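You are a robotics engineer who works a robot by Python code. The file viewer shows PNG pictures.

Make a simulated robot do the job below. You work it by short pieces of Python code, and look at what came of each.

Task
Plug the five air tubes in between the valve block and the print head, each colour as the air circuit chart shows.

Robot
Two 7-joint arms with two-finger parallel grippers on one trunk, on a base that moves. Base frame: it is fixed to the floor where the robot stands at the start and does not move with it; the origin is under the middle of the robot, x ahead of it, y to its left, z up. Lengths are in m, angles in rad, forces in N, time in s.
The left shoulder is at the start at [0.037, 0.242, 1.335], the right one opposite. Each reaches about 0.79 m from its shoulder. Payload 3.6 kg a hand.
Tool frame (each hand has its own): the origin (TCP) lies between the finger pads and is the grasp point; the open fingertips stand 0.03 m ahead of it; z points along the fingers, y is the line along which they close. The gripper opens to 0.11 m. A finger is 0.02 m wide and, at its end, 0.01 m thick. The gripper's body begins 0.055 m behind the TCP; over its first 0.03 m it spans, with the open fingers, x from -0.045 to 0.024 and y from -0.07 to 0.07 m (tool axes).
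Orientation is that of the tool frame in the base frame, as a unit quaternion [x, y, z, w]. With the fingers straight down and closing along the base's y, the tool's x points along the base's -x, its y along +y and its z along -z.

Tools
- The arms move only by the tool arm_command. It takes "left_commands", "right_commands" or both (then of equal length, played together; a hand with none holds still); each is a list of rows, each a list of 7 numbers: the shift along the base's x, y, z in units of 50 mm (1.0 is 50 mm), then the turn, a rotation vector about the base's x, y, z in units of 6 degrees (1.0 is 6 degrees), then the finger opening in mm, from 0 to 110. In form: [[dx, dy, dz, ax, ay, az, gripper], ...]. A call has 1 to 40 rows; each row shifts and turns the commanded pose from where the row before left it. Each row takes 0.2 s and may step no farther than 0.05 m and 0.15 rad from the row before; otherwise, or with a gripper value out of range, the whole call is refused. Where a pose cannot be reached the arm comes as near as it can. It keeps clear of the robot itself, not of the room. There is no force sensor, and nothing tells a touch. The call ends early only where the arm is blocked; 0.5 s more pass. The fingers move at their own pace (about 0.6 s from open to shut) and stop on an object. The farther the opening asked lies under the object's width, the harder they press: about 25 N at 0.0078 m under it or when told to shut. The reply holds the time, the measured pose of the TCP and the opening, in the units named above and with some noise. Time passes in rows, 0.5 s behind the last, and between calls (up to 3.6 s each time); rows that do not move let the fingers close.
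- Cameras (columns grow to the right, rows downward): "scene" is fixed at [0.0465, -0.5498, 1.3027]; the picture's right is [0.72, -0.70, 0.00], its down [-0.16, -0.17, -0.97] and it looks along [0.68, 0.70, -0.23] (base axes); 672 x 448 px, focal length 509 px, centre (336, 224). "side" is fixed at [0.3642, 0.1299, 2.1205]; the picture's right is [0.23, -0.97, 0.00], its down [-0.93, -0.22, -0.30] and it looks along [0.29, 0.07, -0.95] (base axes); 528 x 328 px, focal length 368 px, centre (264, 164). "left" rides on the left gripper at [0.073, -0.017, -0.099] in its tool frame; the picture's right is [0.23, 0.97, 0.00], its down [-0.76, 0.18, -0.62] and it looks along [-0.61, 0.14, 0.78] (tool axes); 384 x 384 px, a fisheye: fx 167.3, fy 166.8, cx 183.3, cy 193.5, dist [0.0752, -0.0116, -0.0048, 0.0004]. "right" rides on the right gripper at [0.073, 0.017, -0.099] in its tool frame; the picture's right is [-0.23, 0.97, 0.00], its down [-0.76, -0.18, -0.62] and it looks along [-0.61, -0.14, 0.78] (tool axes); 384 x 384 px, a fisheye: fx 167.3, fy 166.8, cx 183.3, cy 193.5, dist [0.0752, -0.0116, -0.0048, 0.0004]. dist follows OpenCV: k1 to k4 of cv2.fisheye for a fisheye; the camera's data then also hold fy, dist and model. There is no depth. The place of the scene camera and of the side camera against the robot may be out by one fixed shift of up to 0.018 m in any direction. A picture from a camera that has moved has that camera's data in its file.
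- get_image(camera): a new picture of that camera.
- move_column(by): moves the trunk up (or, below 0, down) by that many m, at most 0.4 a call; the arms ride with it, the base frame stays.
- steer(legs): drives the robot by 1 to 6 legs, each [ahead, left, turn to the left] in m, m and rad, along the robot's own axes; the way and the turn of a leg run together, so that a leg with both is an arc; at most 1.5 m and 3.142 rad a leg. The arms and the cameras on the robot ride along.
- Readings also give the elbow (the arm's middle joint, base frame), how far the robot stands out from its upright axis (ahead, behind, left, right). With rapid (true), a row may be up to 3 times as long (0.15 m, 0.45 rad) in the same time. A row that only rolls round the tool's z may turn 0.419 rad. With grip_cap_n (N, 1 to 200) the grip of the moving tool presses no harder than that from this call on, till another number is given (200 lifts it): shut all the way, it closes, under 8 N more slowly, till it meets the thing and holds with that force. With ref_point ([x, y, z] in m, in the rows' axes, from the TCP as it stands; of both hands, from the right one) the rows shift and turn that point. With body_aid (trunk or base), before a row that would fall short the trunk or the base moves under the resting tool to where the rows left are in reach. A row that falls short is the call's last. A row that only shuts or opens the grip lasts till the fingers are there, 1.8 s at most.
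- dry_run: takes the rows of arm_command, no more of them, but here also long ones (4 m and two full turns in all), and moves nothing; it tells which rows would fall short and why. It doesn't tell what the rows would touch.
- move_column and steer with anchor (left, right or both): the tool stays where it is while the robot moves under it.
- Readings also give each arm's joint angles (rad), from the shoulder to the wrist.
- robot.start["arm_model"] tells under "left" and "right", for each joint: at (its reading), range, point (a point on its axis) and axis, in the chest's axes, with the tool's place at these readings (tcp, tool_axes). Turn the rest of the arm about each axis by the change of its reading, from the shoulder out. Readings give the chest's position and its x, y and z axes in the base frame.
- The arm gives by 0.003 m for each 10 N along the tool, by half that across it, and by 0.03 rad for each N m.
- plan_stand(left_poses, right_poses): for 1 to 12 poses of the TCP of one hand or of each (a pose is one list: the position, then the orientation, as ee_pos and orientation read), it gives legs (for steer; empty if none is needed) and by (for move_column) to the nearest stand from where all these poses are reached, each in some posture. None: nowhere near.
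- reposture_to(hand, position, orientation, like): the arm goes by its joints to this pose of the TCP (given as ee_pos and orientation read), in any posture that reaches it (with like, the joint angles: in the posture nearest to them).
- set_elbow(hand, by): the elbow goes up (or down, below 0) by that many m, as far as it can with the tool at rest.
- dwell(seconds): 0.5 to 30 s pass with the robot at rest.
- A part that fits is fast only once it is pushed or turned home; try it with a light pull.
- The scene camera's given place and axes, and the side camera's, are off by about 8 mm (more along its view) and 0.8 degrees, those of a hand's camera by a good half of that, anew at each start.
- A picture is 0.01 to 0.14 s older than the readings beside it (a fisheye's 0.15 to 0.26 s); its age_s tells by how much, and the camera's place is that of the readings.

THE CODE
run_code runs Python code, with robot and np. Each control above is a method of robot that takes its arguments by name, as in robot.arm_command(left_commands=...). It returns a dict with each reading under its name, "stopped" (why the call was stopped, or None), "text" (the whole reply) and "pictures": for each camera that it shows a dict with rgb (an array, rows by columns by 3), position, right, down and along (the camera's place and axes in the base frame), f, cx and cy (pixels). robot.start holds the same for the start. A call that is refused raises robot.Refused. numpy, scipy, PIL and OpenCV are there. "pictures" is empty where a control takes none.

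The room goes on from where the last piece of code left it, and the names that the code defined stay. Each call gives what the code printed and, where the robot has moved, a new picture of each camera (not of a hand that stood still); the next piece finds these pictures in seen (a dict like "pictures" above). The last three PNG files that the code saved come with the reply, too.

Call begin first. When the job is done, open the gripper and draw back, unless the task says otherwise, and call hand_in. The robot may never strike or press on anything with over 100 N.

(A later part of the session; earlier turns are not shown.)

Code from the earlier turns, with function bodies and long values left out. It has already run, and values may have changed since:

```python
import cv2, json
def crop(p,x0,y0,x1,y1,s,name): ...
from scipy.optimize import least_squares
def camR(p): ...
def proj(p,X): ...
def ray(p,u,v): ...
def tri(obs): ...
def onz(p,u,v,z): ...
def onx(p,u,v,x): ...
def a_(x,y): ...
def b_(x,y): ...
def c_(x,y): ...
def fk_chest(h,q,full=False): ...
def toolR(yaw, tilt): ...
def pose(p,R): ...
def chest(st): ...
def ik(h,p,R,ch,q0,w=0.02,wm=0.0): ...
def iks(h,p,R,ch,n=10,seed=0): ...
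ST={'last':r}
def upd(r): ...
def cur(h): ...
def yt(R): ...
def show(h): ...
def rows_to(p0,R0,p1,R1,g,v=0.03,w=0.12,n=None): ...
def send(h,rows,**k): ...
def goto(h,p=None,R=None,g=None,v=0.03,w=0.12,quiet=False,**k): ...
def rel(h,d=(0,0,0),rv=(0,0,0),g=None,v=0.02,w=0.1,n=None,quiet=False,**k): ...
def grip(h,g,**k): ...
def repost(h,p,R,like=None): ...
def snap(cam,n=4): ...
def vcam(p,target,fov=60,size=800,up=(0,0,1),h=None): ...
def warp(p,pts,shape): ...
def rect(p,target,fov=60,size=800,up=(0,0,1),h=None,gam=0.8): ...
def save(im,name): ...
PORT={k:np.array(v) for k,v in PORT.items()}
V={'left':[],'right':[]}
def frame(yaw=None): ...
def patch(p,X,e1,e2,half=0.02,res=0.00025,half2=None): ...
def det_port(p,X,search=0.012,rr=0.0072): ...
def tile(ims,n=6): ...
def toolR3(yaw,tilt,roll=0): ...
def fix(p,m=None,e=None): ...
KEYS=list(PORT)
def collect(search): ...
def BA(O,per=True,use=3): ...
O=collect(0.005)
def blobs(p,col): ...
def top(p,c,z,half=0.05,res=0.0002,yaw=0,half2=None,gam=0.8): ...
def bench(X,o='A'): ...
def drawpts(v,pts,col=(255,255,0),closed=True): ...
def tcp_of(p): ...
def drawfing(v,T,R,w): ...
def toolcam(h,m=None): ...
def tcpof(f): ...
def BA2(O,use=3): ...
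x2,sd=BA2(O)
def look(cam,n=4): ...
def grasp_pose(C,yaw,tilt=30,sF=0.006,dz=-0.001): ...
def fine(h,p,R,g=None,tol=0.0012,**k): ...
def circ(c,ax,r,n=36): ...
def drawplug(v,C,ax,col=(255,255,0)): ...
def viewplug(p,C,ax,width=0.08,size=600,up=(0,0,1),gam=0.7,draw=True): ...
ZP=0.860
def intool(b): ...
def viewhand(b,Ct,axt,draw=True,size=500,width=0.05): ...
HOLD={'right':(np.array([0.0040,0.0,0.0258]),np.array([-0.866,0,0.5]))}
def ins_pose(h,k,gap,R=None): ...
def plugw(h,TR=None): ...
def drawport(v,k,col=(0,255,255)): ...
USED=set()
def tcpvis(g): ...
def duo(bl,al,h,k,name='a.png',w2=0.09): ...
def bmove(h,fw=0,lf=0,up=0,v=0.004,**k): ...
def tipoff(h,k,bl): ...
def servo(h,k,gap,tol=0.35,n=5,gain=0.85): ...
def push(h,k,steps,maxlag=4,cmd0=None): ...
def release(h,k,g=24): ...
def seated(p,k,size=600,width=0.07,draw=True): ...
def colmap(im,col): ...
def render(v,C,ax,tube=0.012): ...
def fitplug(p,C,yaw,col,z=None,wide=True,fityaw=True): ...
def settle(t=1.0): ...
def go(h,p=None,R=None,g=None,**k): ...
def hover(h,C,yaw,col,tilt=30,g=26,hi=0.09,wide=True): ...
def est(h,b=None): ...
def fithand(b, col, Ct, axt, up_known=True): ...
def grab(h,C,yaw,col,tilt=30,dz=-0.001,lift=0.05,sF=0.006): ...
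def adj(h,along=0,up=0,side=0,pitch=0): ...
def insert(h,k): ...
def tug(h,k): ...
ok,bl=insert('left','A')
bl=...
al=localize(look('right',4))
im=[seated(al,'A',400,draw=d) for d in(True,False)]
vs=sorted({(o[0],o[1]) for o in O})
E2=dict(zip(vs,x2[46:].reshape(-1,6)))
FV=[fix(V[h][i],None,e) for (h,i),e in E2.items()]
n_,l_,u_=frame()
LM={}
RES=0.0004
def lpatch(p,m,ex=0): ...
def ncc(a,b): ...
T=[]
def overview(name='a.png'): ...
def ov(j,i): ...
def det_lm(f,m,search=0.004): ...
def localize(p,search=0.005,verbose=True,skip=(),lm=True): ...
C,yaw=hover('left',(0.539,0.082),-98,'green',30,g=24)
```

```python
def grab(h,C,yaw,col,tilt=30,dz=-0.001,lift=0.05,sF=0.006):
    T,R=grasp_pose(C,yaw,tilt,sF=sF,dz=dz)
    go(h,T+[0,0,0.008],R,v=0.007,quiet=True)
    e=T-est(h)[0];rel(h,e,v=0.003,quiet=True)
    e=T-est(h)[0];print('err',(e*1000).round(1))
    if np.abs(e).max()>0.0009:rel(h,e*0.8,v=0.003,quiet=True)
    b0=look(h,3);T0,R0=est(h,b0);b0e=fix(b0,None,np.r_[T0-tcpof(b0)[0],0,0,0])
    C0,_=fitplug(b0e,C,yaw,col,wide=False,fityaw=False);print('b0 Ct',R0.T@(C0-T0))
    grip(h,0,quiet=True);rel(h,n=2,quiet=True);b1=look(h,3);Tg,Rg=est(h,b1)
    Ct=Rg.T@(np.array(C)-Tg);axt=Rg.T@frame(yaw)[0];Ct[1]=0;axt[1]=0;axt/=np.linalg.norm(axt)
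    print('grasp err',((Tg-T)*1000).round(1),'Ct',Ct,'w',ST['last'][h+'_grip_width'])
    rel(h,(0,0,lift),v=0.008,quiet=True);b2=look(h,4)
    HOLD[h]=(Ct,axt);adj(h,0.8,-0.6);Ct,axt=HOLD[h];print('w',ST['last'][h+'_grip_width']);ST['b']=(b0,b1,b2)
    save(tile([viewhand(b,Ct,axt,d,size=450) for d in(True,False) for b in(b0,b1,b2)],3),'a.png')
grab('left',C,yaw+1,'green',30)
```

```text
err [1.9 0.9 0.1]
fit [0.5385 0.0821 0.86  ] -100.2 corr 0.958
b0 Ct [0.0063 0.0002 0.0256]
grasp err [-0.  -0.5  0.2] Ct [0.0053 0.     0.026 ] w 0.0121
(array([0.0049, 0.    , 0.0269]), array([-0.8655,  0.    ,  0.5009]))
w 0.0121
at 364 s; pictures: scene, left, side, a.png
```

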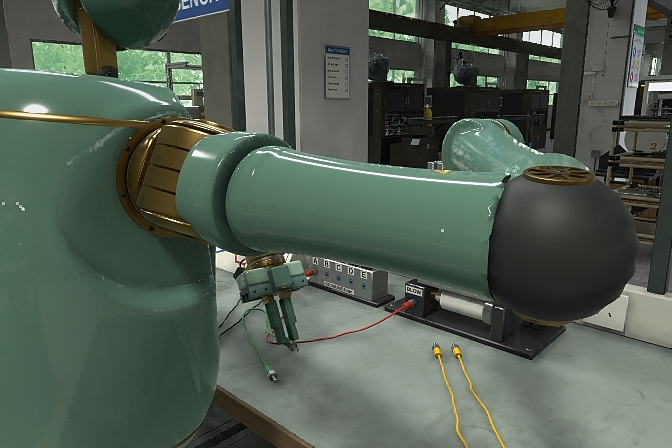

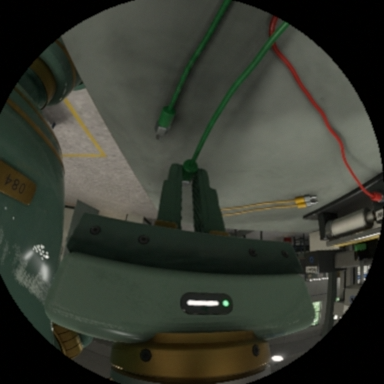

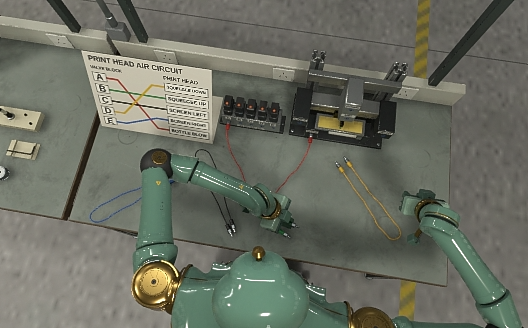

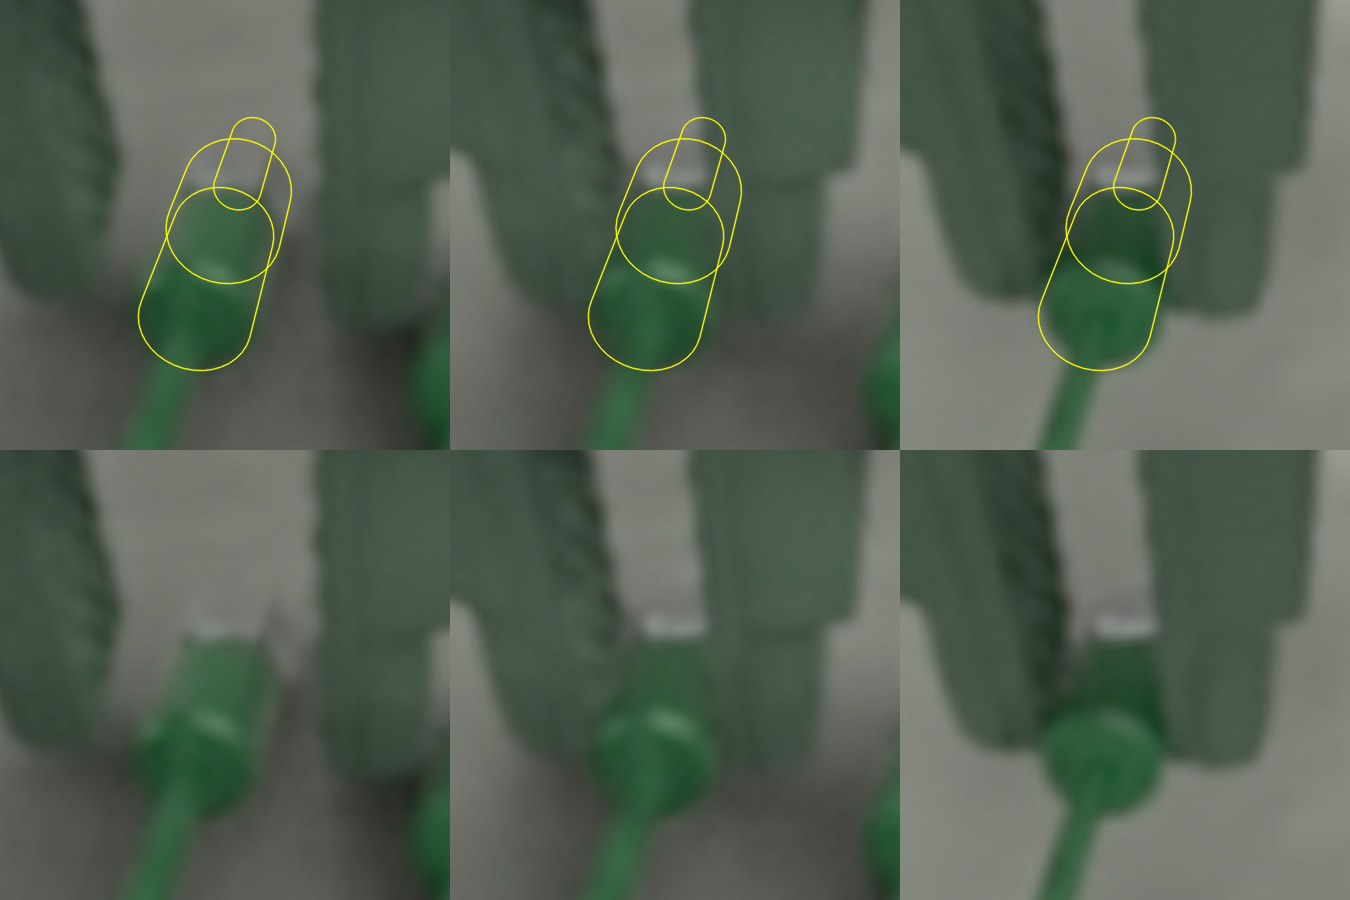

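```python
adj('left',1.0,0)
go('left',(0.60,0.14,0.98),toolR(-60,30),v=0.015,w=0.07)
go('left',(0.68,0.25,0.98),toolR(-15,30),v=0.015,w=0.07)
T,R=ins_pose('left','B',0.06)
go('left',T+[0,0,0.03],R,v=0.015,w=0.07)
T,R=ins_pose('left','B',0.02)
go('left',T,R,v=0.01)
overview('b.png')
go('right',(0.72,0.05,1.02),toolR(45,40),0,quiet=True)
go('right',(0.775,0.20,0.975),toolR(62,48),0)
bl=localize(look('left'));al=localize(look('right',6));duo(bl,al,'left','B')
```

```text
(array([0.004 , 0.    , 0.0274]), array([-0.8655,  0.    ,  0.5009]))
left [0.5986 0.1401 0.978 ] yaw,tilt,roll -60.1 30.14 -0.25 grip 0.0121 q [ 1.58  0.61 -1.81  2.25  1.27 -1.15  1.08] elb [0.55 0.51 1.2 ]
left [0.6821 0.2503 0.9828] yaw,tilt,roll -14.89 29.82 -0.08 grip 0.0121 q [ 1.59  0.78 -1.78  2.18  1.26 -1.43  1.72] elb [0.52 0.55 1.21]
!! off by [-0.0006  0.002  -0.0046]
left [0.7469 0.3194 0.9476] yaw,tilt,roll 2.87 30.16 0.06 grip 0.0121 q [ 1.55  0.8  -1.8   1.94  1.22 -1.38  1.79] elb [0.52 0.56 1.2 ]
left [0.7865 0.3178 0.9242] yaw,tilt,roll 3.48 30.05 0.13 grip 0.0121 q [ 1.5   0.72 -1.78  1.73  1.2  -1.28  1.68] elb [0.53 0.54 1.18]
right [0.7741 0.2021 0.9746] yaw,tilt,roll 61.52 47.83 -0.19 grip 0.0001 q [ 1.14  0.21 -1.23  1.44  1.25 -1.    0.3 ] elb [ 0.55 -0.16  1.08]
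loc left ['E', 'B', 'C', 'D', 'lC', 'lD'] e [ 0.07  0.37 -0.57  0.19  0.15  0.35] res [ 0.05  0.02  0.2   0.04 -0.22 -0.01 -0.03  0.05 -0.06 -0.14  0.1  -0.24] sd [0.53 0.34 0.35]
loc right ['E', 'LEFT', 'C', 'D', 'lD', 'lE', 'lLEFT'] e [-0.61  0.53 -0.75  1.53  0.6   0.85] res [-0.02 -0.01 -0.03 -0.02  0.09 -0.09  0.09  0.1  -0.13  0.04  0.01  0.33 -0.03 -0.19] sd [0.34 0.28 0.29]
tip in port frame mm [-21.28  -1.3    2.13] axis [ 0.28 -0.1 ]
at 393 s; pictures: scene, right, left, side, b.png, a.png
```

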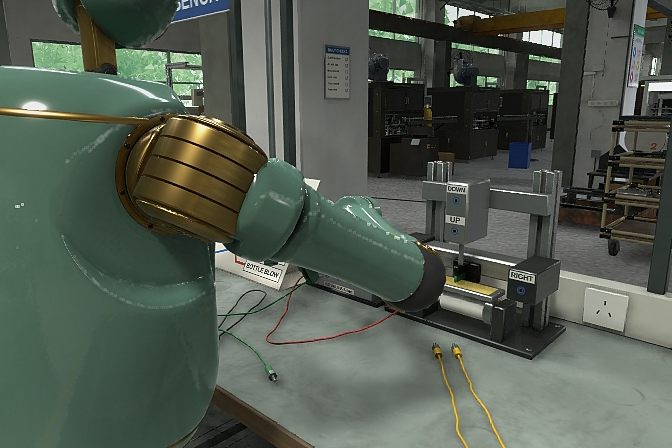

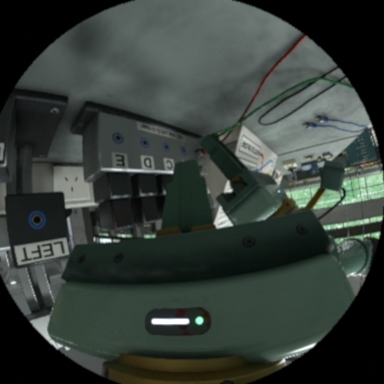

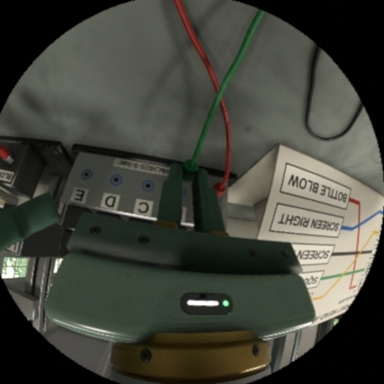

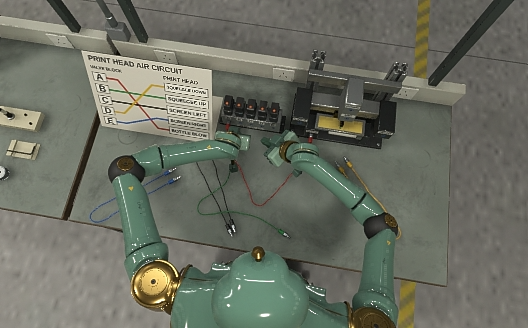

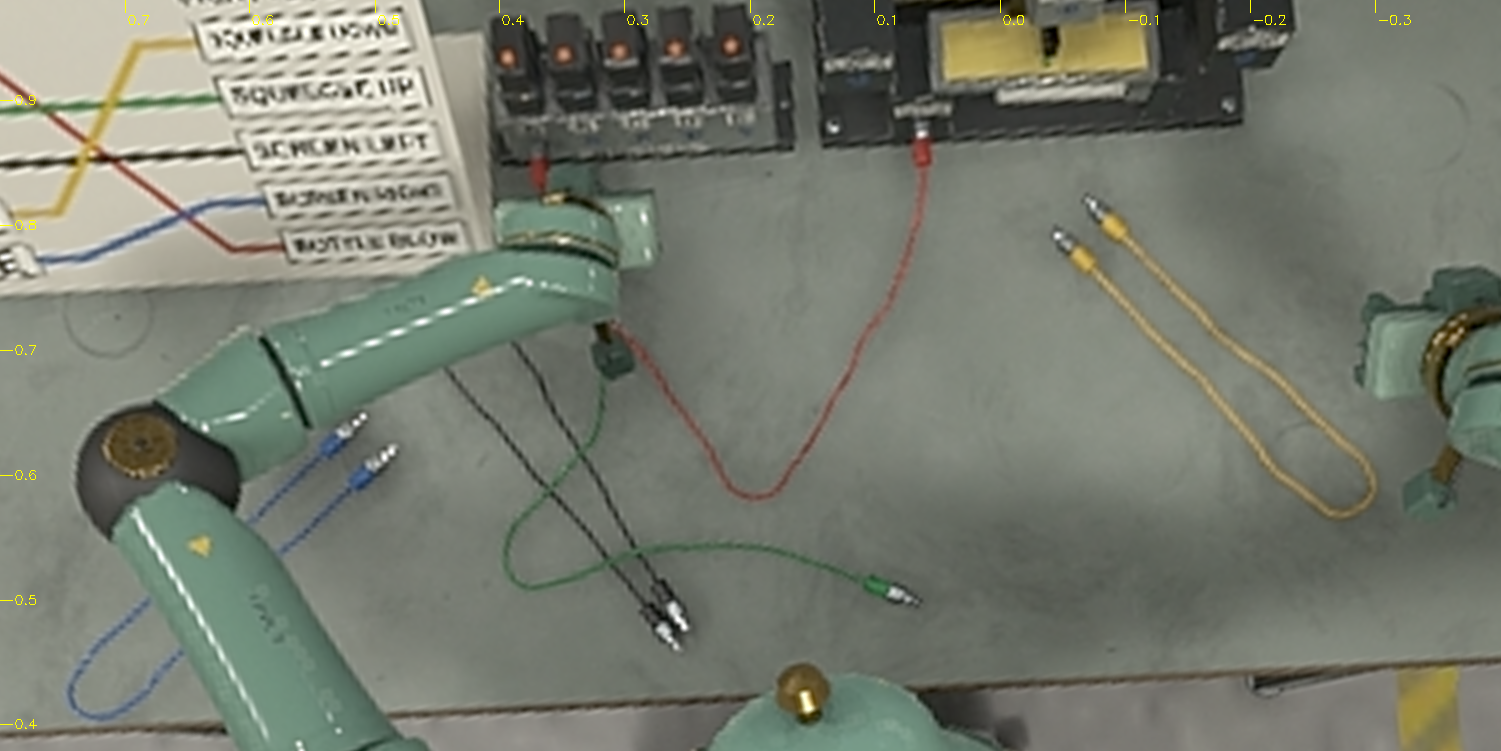

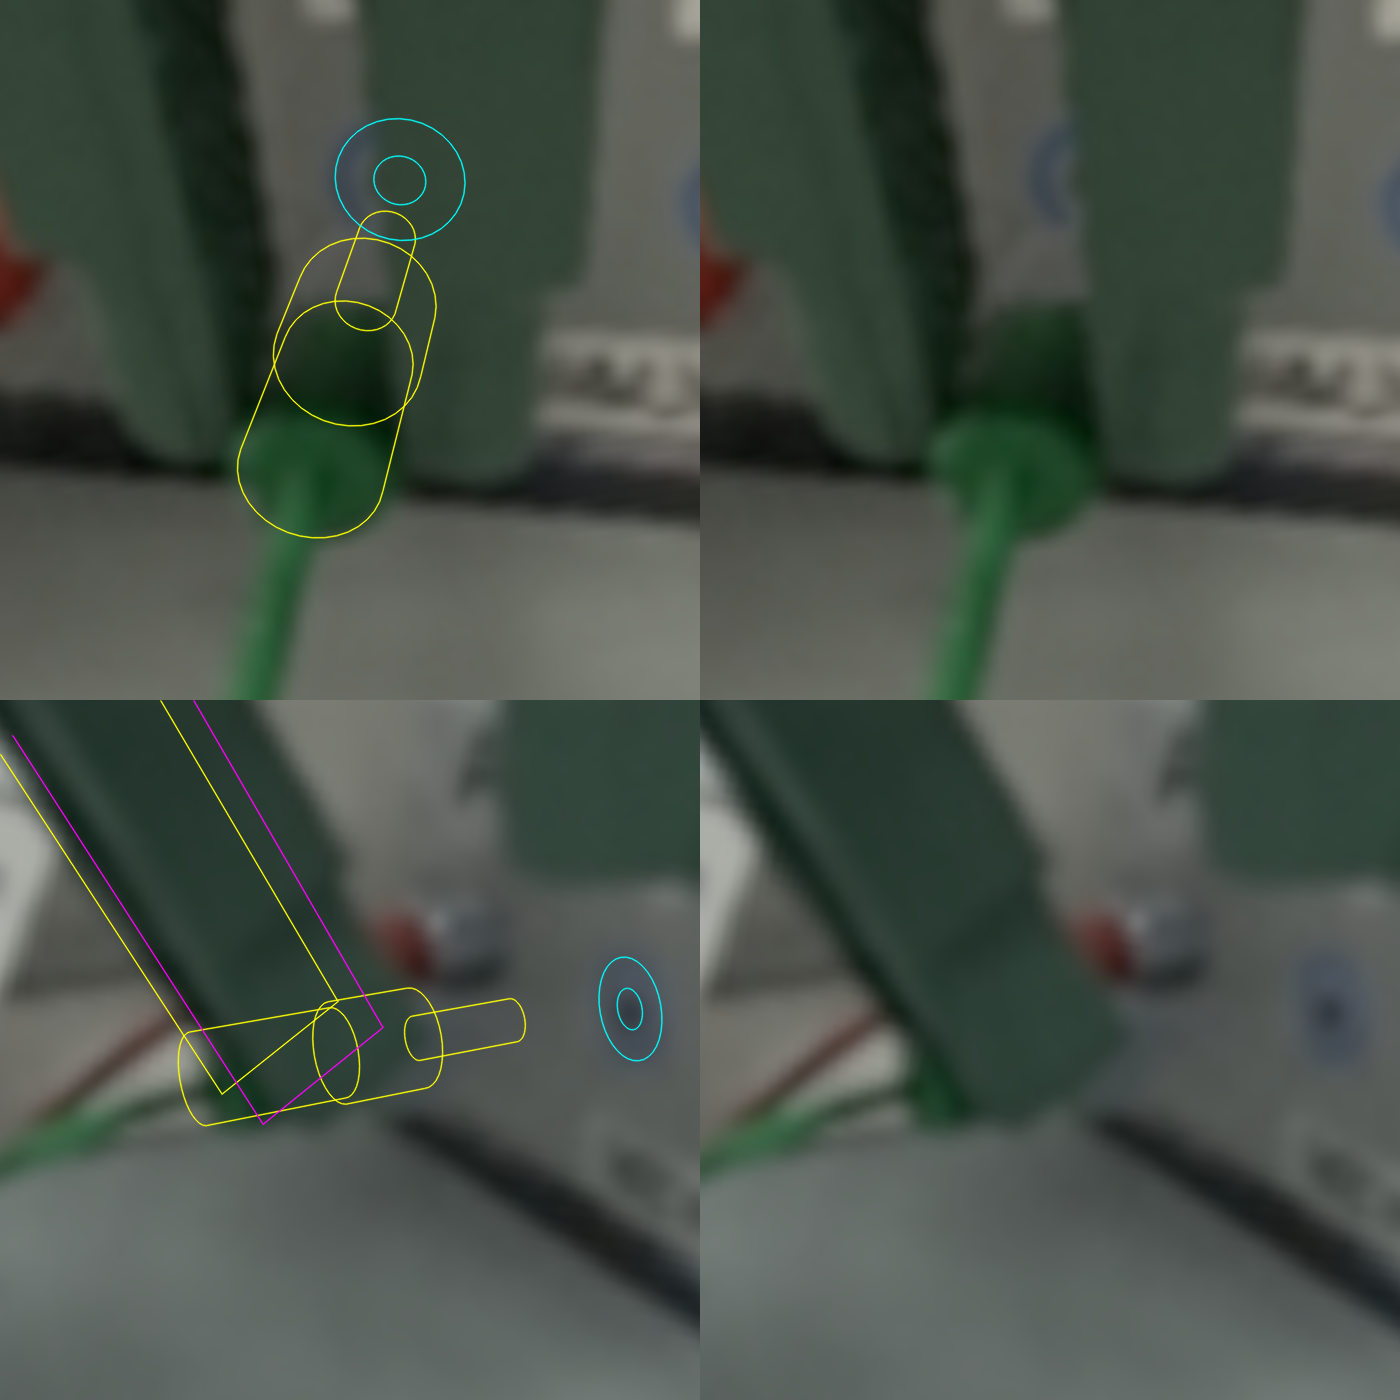

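```python
def plug_in(h,k,obs=None):
    servo(h,k,10,tol=1,n=1);bl=servo(h,k,3,n=6);o=tipoff(h,k,bl)
    if np.hypot(o[1],o[2])>0.6 or len(bl['loc'])<2:print('not aligned');ok=False
    else:
        ok,bl=insert(h,k)
        if ok:bl=tug(h,k)
    al=localize(look(obs,4),verbose=False) if obs else None;duo(bl,al,h,k);return ok
ok=plug_in('left','B','right')
```

```text
tip [-21.38  -1.29   2.19] ['E', 'B', 'C', 'D', 'lC', 'lD']
 tip [-10.5   -0.25   0.45] ['E', 'C', 'D', 'lC', 'lD']
 tip [-10.5   -0.27   0.45] ['E', 'C', 'D', 'lC', 'lD']
 tip [-4.54 -0.34  0.06] ['E', 'C', 'D', 'lC', 'lD']
 tip [-3.09 -0.48 -0.34] ['E', 'C', 'D', 'lC', 'lD']
 tip [-2.38 -0.46  0.1 ] ['E', 'C', 'D', 'lC', 'lD']
 tip [-2.75  0.36 -0.6 ] ['E', 'C', 'D', 'lC', 'lD']
 tip [-3.49  0.51 -0.31] ['E', 'C', 'D', 'lC', 'lD']
 tip [-2.85 -0.75  1.23] ['E', 'C', 'D', 'lC', 'lD']
not aligned
tip in port frame mm [-2.85 -0.75  1.23] axis [ 0.24 -0.1 ]
at 412 s; pictures: scene, left, side, a.png
```

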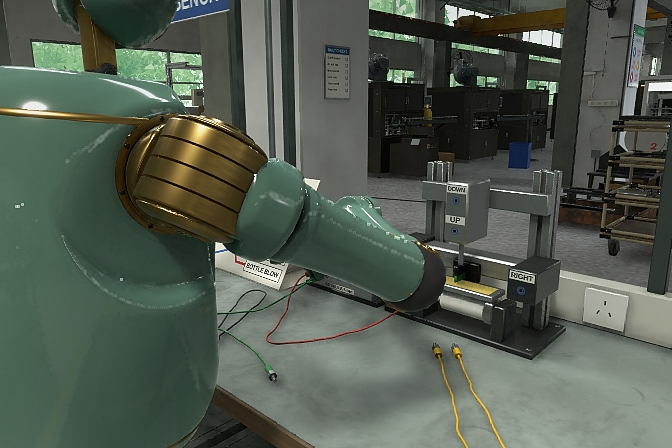

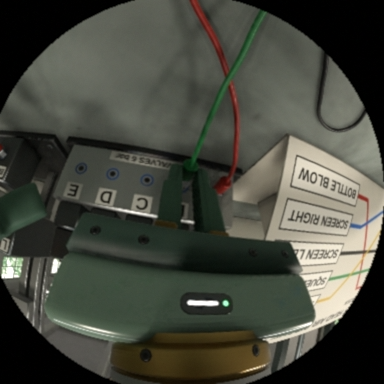

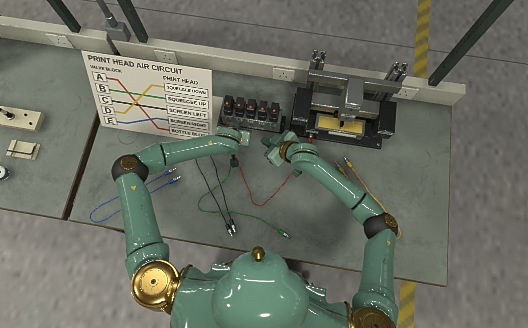

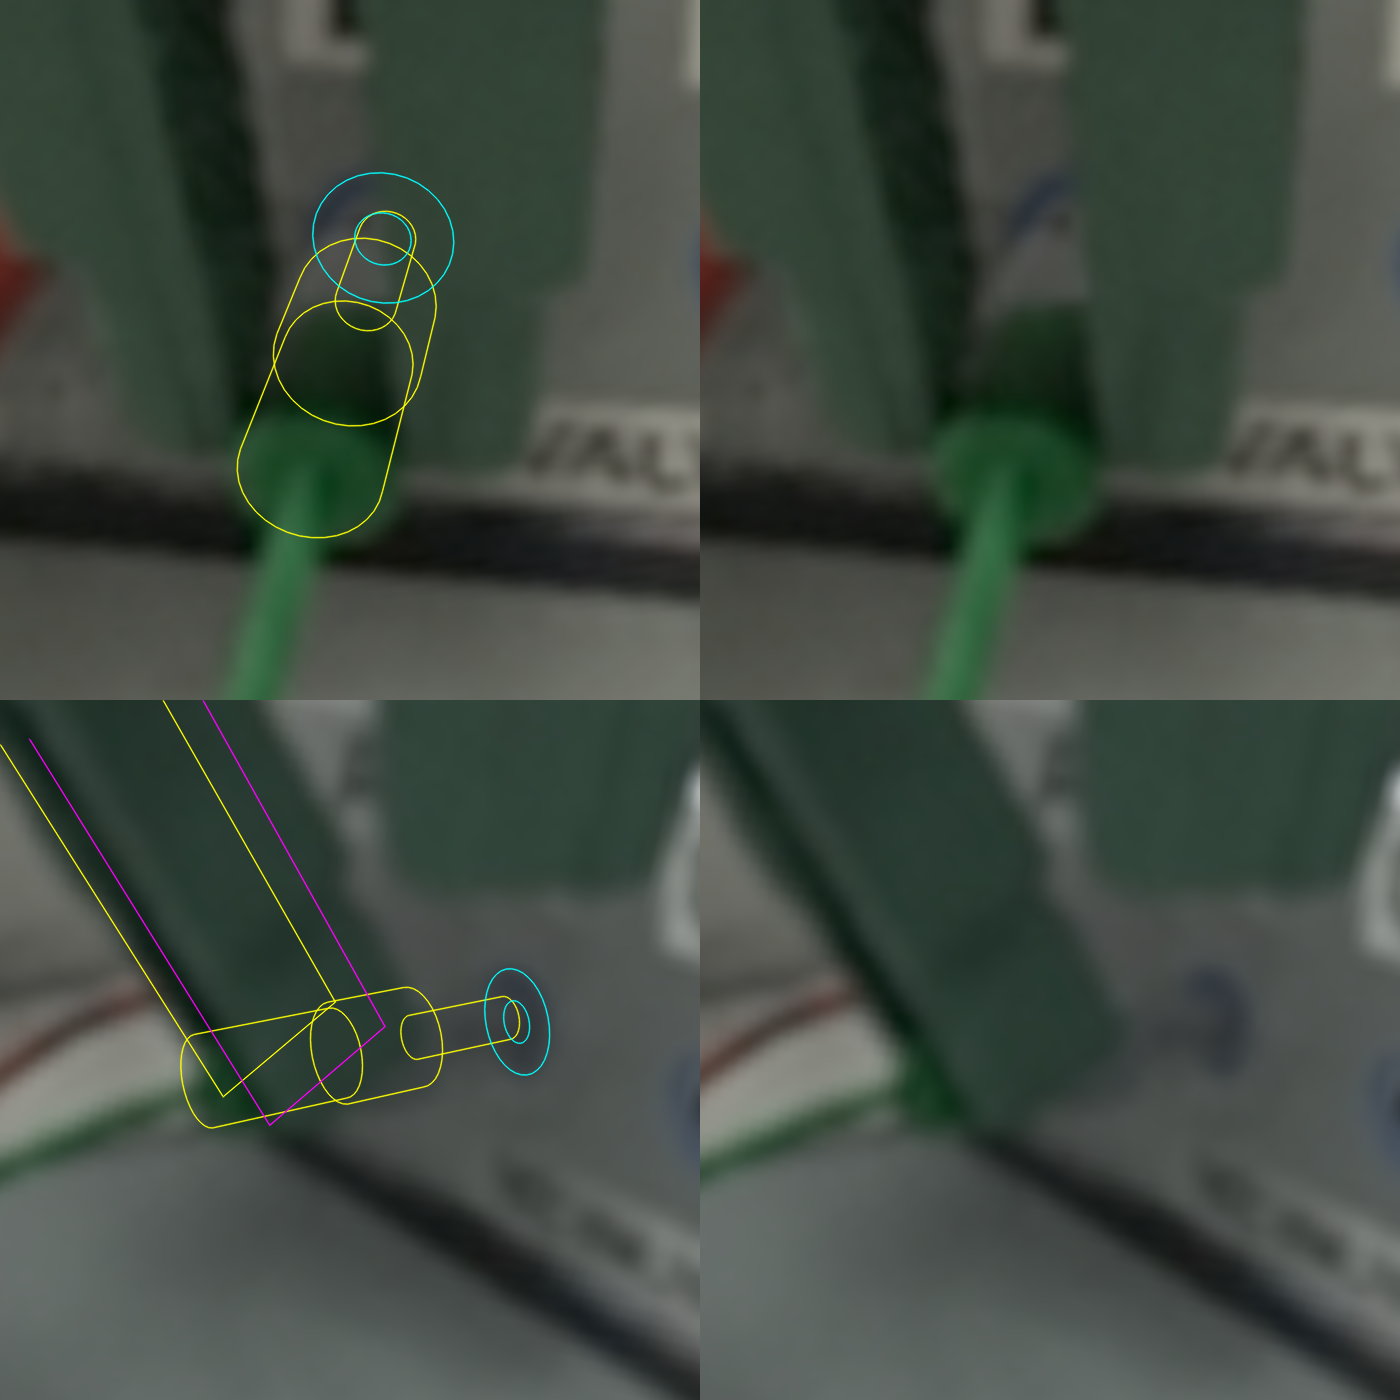

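```python
def plug_in(h,k,obs=None,first=True):
    if first:servo(h,k,10,tol=1,n=1);servo(h,k,3,n=1,tol=0.5)
    bl=servo(h,k,2.5,n=8,tol=0.5,gain=0.55);o=tipoff(h,k,bl)
    if np.hypot(o[1],o[2])>0.7 or len(bl['loc'])<2:print('not aligned');ok=False
    else:
        ok,bl=insert(h,k)
        if ok:bl=tug(h,k)
    al=localize(look(obs,4),verbose=False) if obs else None;duo(bl,al,h,k);return ok
ok=plug_in('left','B','right',False)
```

```text
tip [-2.85 -0.72  1.21] ['E', 'C', 'D', 'lC', 'lD']
 tip [-2.5   0.82  0.59] ['E', 'C', 'D', 'lC', 'lD']
 tip [-2.54  0.81  0.59] ['E', 'C', 'D', 'lC', 'lD']
 tip [-2.55  0.83  0.62] ['E', 'C', 'D', 'lC', 'lD']
 tip [-1.89 -0.64 -0.17] ['E', 'C', 'D', 'lC', 'lD']
 tip [-1.97 -0.42  0.29] ['E', 'C', 'D', 'lC', 'lD']
 tip [-2.09 -0.39  0.28] ['E', 'C', 'D', 'lC', 'lD']
cmd 0.8 tip [-0.08 -0.25 -0.75] lag 0.9 ytr [ 3.31 29.87  0.15] w 0.0121 5
cmd 3.8 tip [ 2.89  0.32 -0.11] lag 0.9 ytr [ 3.56 30.06  0.26] w 0.0121 5
cmd 6.8 tip [ 4.51  0.31 -0.15] lag 2.3 ytr [ 3.48 29.83  0.19] w 0.0121 5
cmd 9.8 tip [ 8.08  0.26 -0.14] lag 1.7 ytr [ 3.4  29.81  0.25] w 0.0121 5
cmd 12.8 tip [ 8.93  0.34 -0.12] lag 3.8 ytr [ 3.44 29.63  0.21] w 0.0121 5
cmd 15.8 tip [10.12  0.28 -0.23] lag 5.7 ytr [ 3.56 29.32  0.22] w 0.0121 5
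cmd 18.8 tip [14.15  0.21 -0.28] lag 4.6 ytr [ 3.29 29.33  0.14] w 0.0121 5
cmd 20.8 tip [13.96  0.26 -0.26] lag 6.8 ytr [ 3.38 29.17  0.19] w 0.0121 5
cmd 22.8 tip [14.08  0.2  -0.38] lag 8.7 ytr [ 3.43 28.97  0.2 ] w 0.0121 5
home
home 14.08 pulled 13.73 pushed 13.97 eased 14.28
tip in port frame mm [14.28  0.15 -0.33] axis [ 0.24 -0.39]
at 449 s; pictures: scene, left, side, b.png, a.png
```

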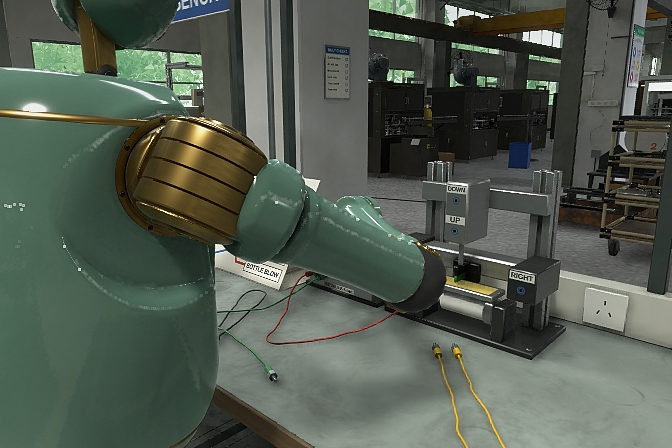

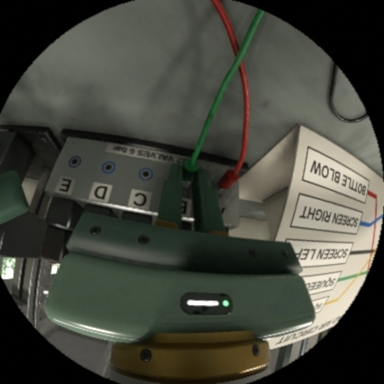

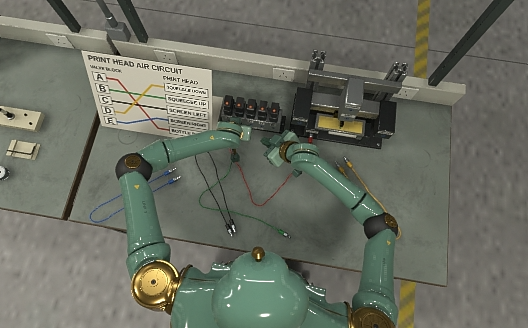

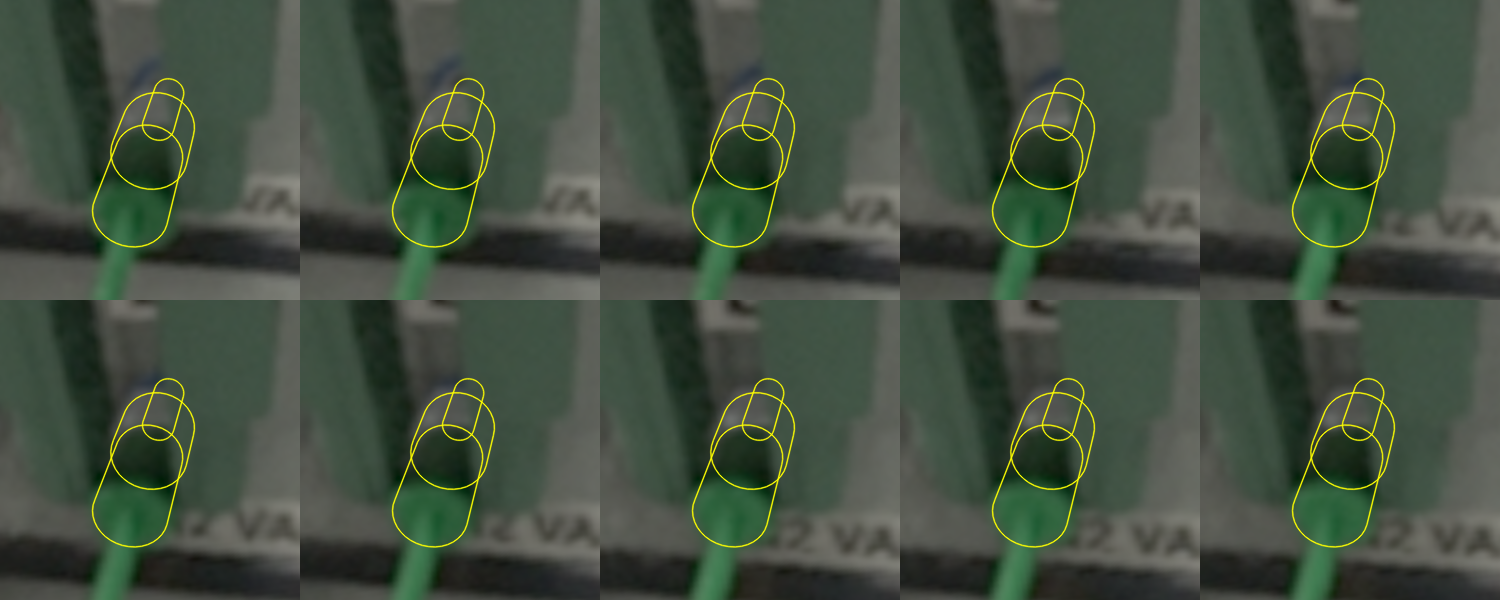

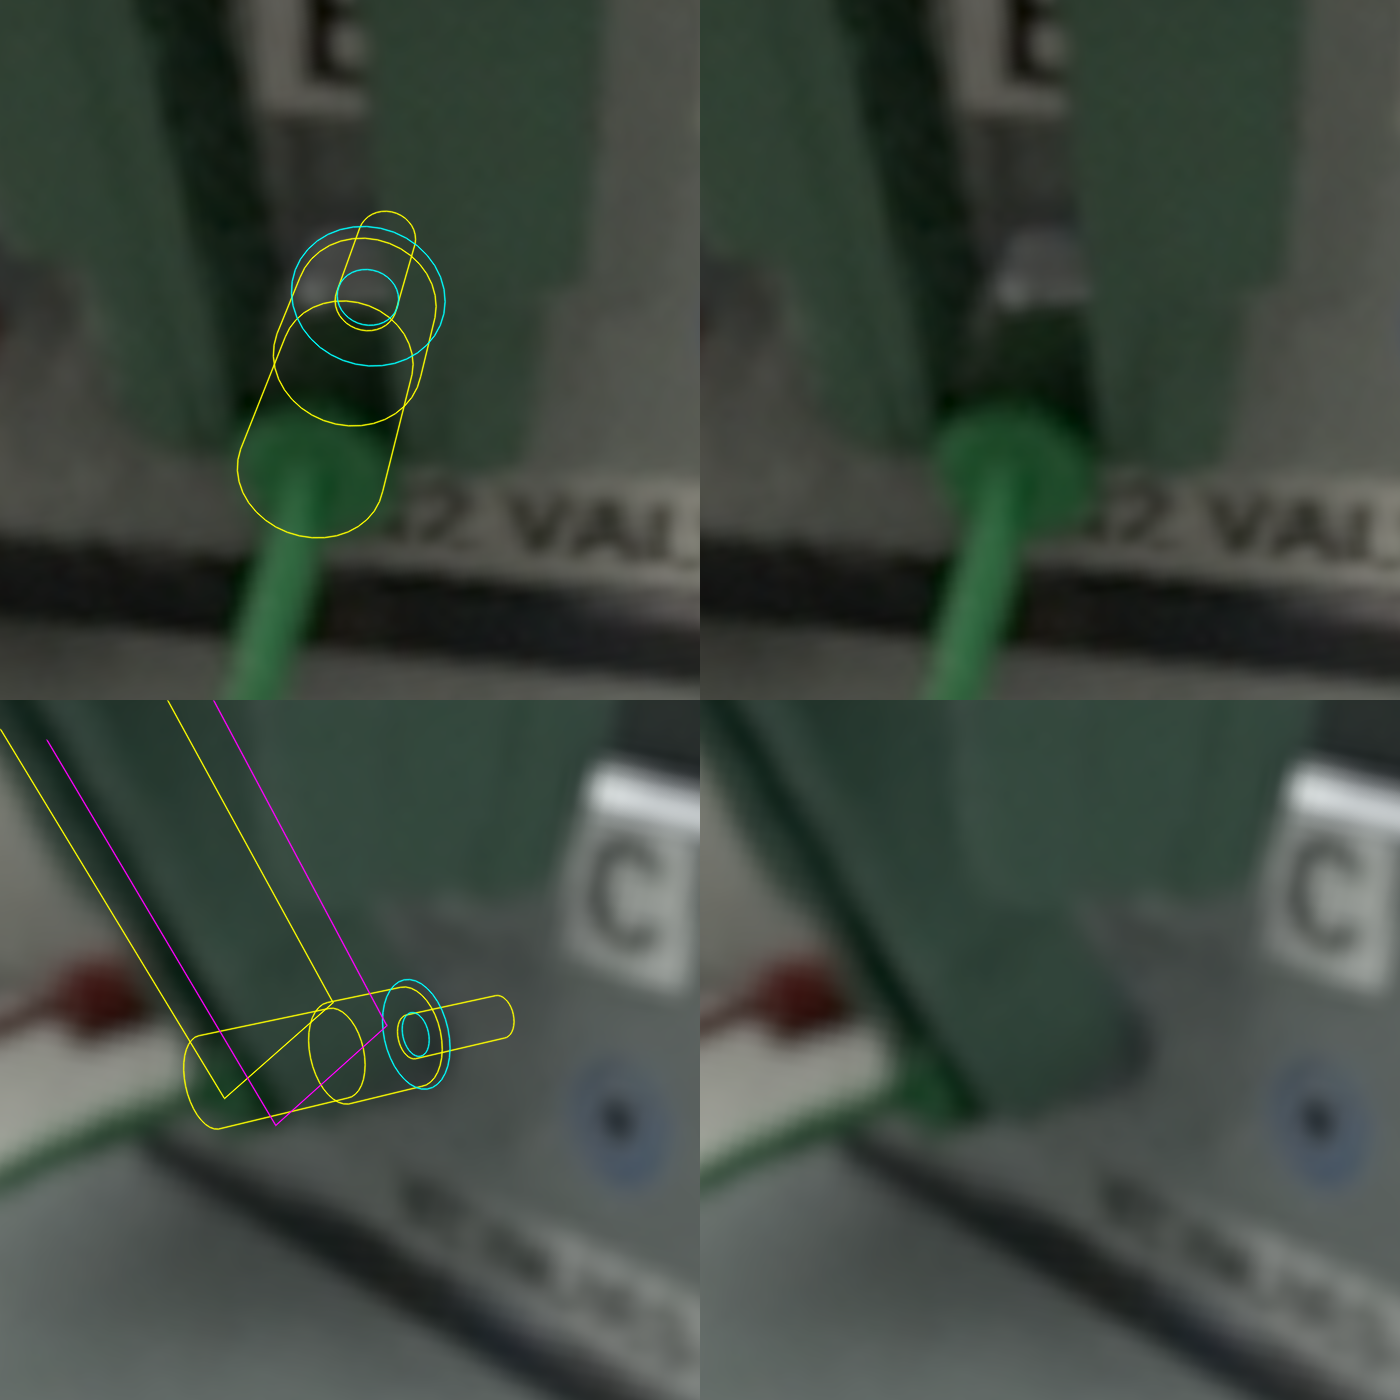

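```python
release('left','B')
al=localize(look('right',4),verbose=False);save(tile([seated(al,'B',400,draw=d) for d in(True,False)]),'c.png')
go('right',(0.70,0.05,1.05),toolR(30,35),26,quiet=True)
go('right',(0.66,-0.25,1.08),toolR(3,30),26,quiet=True)
go('left',(0.66,0.36,1.04),toolR(-30,30),26,quiet=True)
r=upd(robot.steer(legs=[[0,-0.11,0]]));print(r['robot x, y, heading'],r['chest position'])
overview('b.png')
C,yaw=hover('left',(0.5105,0.097),-112,'green',30,g=26)
```

```text
[0.2248, -0.0035, 0.004] [0.2626, 0.0008, 1.2344]
left [0.5116 0.1067 0.9148] yaw,tilt,roll -112.06 29.84 -0.12 grip 0.0261 q [ 1.36  0.89 -1.81  2.26  1.7  -1.05 -0.36] elb [0.49 0.46 1.16]
fit [0.5102 0.0986 0.86  ] -109.1 corr 0.986
at 478 s; pictures: scene, right, left, side, c.png, b.png, a.png
```

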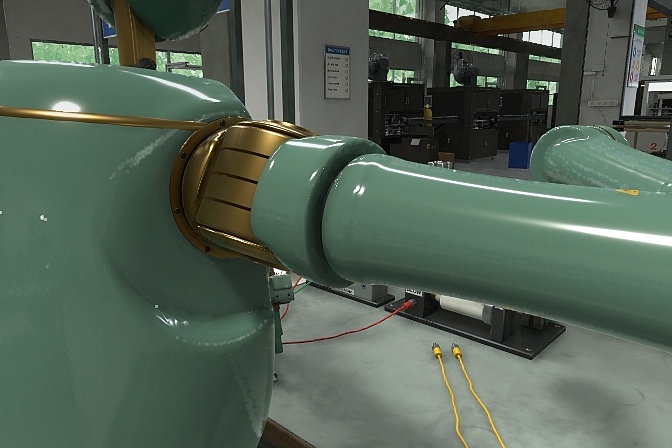

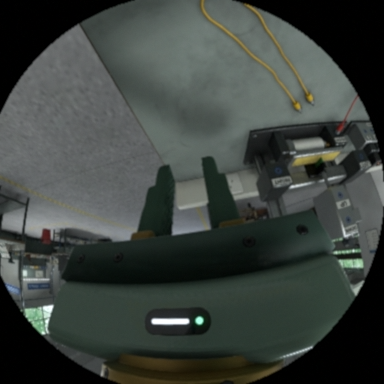

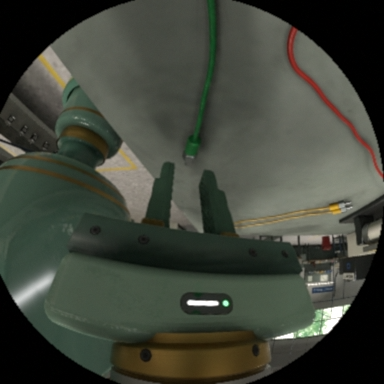

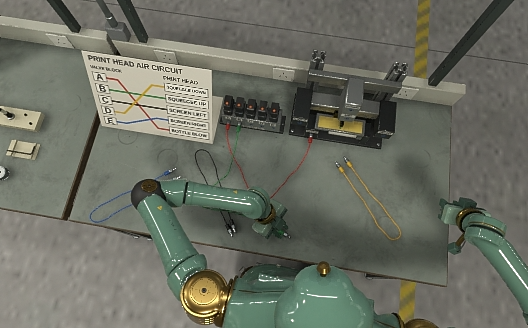

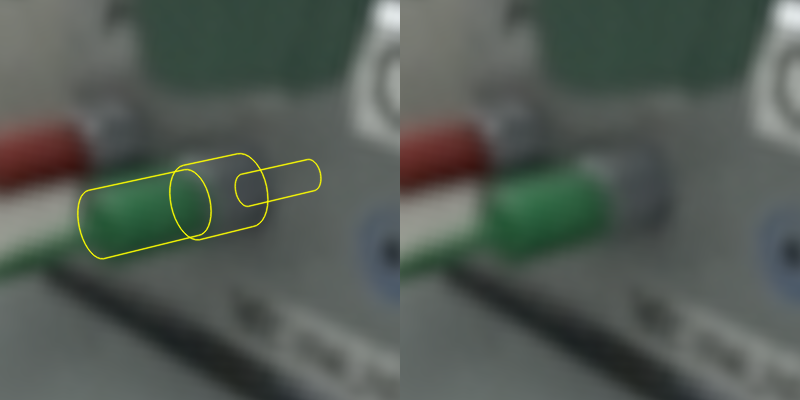

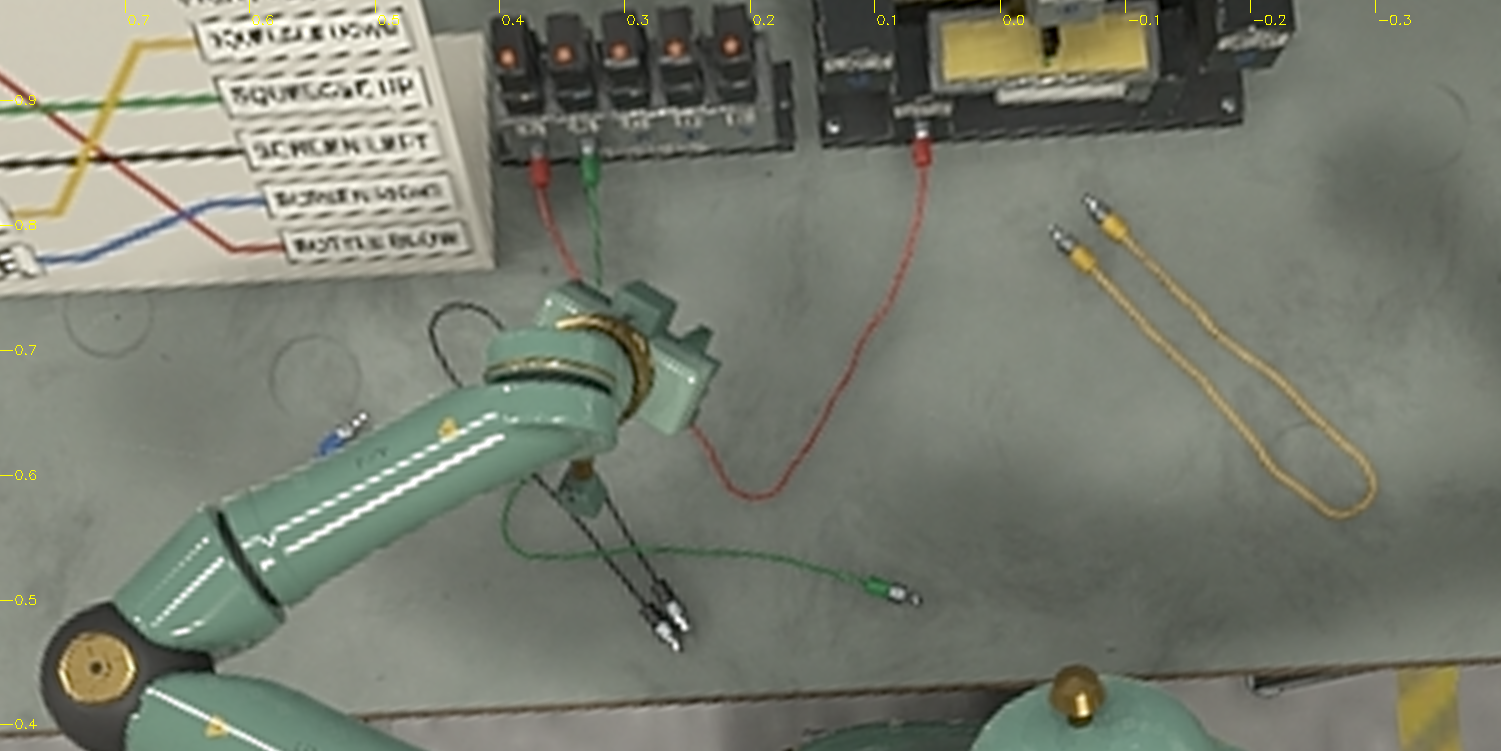

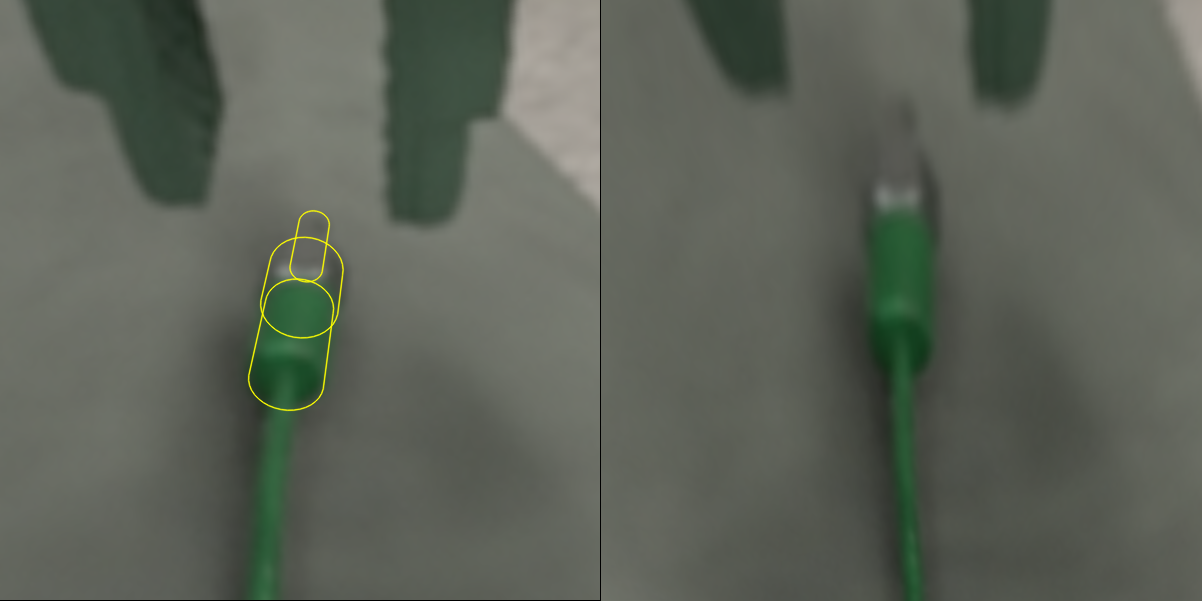

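```python
grab('left',C,yaw,'green',30)
import shutil;shutil.copy('a.png','c.png')
if 0.011<ST['last']['left_grip_width']<0.0135:
    adj('left',1.0,0)
    go('left',(0.60,0.10,1.0),toolR(-70,30),v=0.015,w=0.07)
    go('left',(0.69,0.04,1.06),toolR(-25,30),v=0.015,w=0.07)
    T,R=ins_pose('left','UP',0.06)
    go('left',T,R,v=0.015,w=0.07)
    T,R=ins_pose('left','UP',0.02)
    go('left',T,R,v=0.01)
    overview('b.png')
    bl=localize(look('left'));duo(bl,None,'left','UP','d.png')
```

```text
err [ 1.2 -1.1  0.7]
fit [0.5103 0.099  0.86  ] -109.1 corr 0.967
b0 Ct [ 0.006  -0.0004  0.0265]
grasp err [ 0.5 -0.6  0.8] Ct [0.0054 0.     0.0266] w 0.0121
(array([0.005 , 0.    , 0.0276]), array([-0.8661,  0.    ,  0.4998]))
w 0.012
(array([0.0042, 0.    , 0.0281]), array([-0.8661,  0.    ,  0.4998]))
left [0.6008 0.0993 1.0004] yaw,tilt,roll -69.66 30.13 0.35 grip 0.012 q [ 1.56  0.9  -1.7   2.32  1.52 -1.11  0.57] elb [0.5  0.47 1.2 ]
left [0.6872 0.0394 1.059 ] yaw,tilt,roll -25.5 29.73 -0.17 grip 0.012 q [ 1.77  0.5  -1.7   2.07  1.55 -1.49  1.65] elb [0.57 0.37 1.25]
left [ 0.7675 -0.0296  1.0951] yaw,tilt,roll 3.37 29.91 0.17 grip 0.012 q [ 1.88  0.09 -1.74  1.5   1.76 -1.67  2.03] elb [0.59 0.24 1.29]
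left [ 0.8028 -0.0309  1.0902] yaw,tilt,roll 2.89 30.15 -0.3 grip 0.012 q [ 1.83  0.06 -1.71  1.34  1.72 -1.62  1.88] elb [0.6  0.23 1.28]
loc left ['LEFT', 'RIGHT', 'lLEFT', 'lRIGHT', 'lBLOW'] e [ 0.16  0.46 -0.24 -0.26 -0.02  0.6 ] res [ 0.08 -0.09  0.01 -0.01 -0.07  0.1   0.05  0.1  -0.18  0.06] sd [0.34 0.49 0.35]
tip in port frame mm [-22.17  -0.46  -2.43] axis [-0.04  0.05]
at 509 s; pictures: scene, left, side, c.png, b.png, d.png
```

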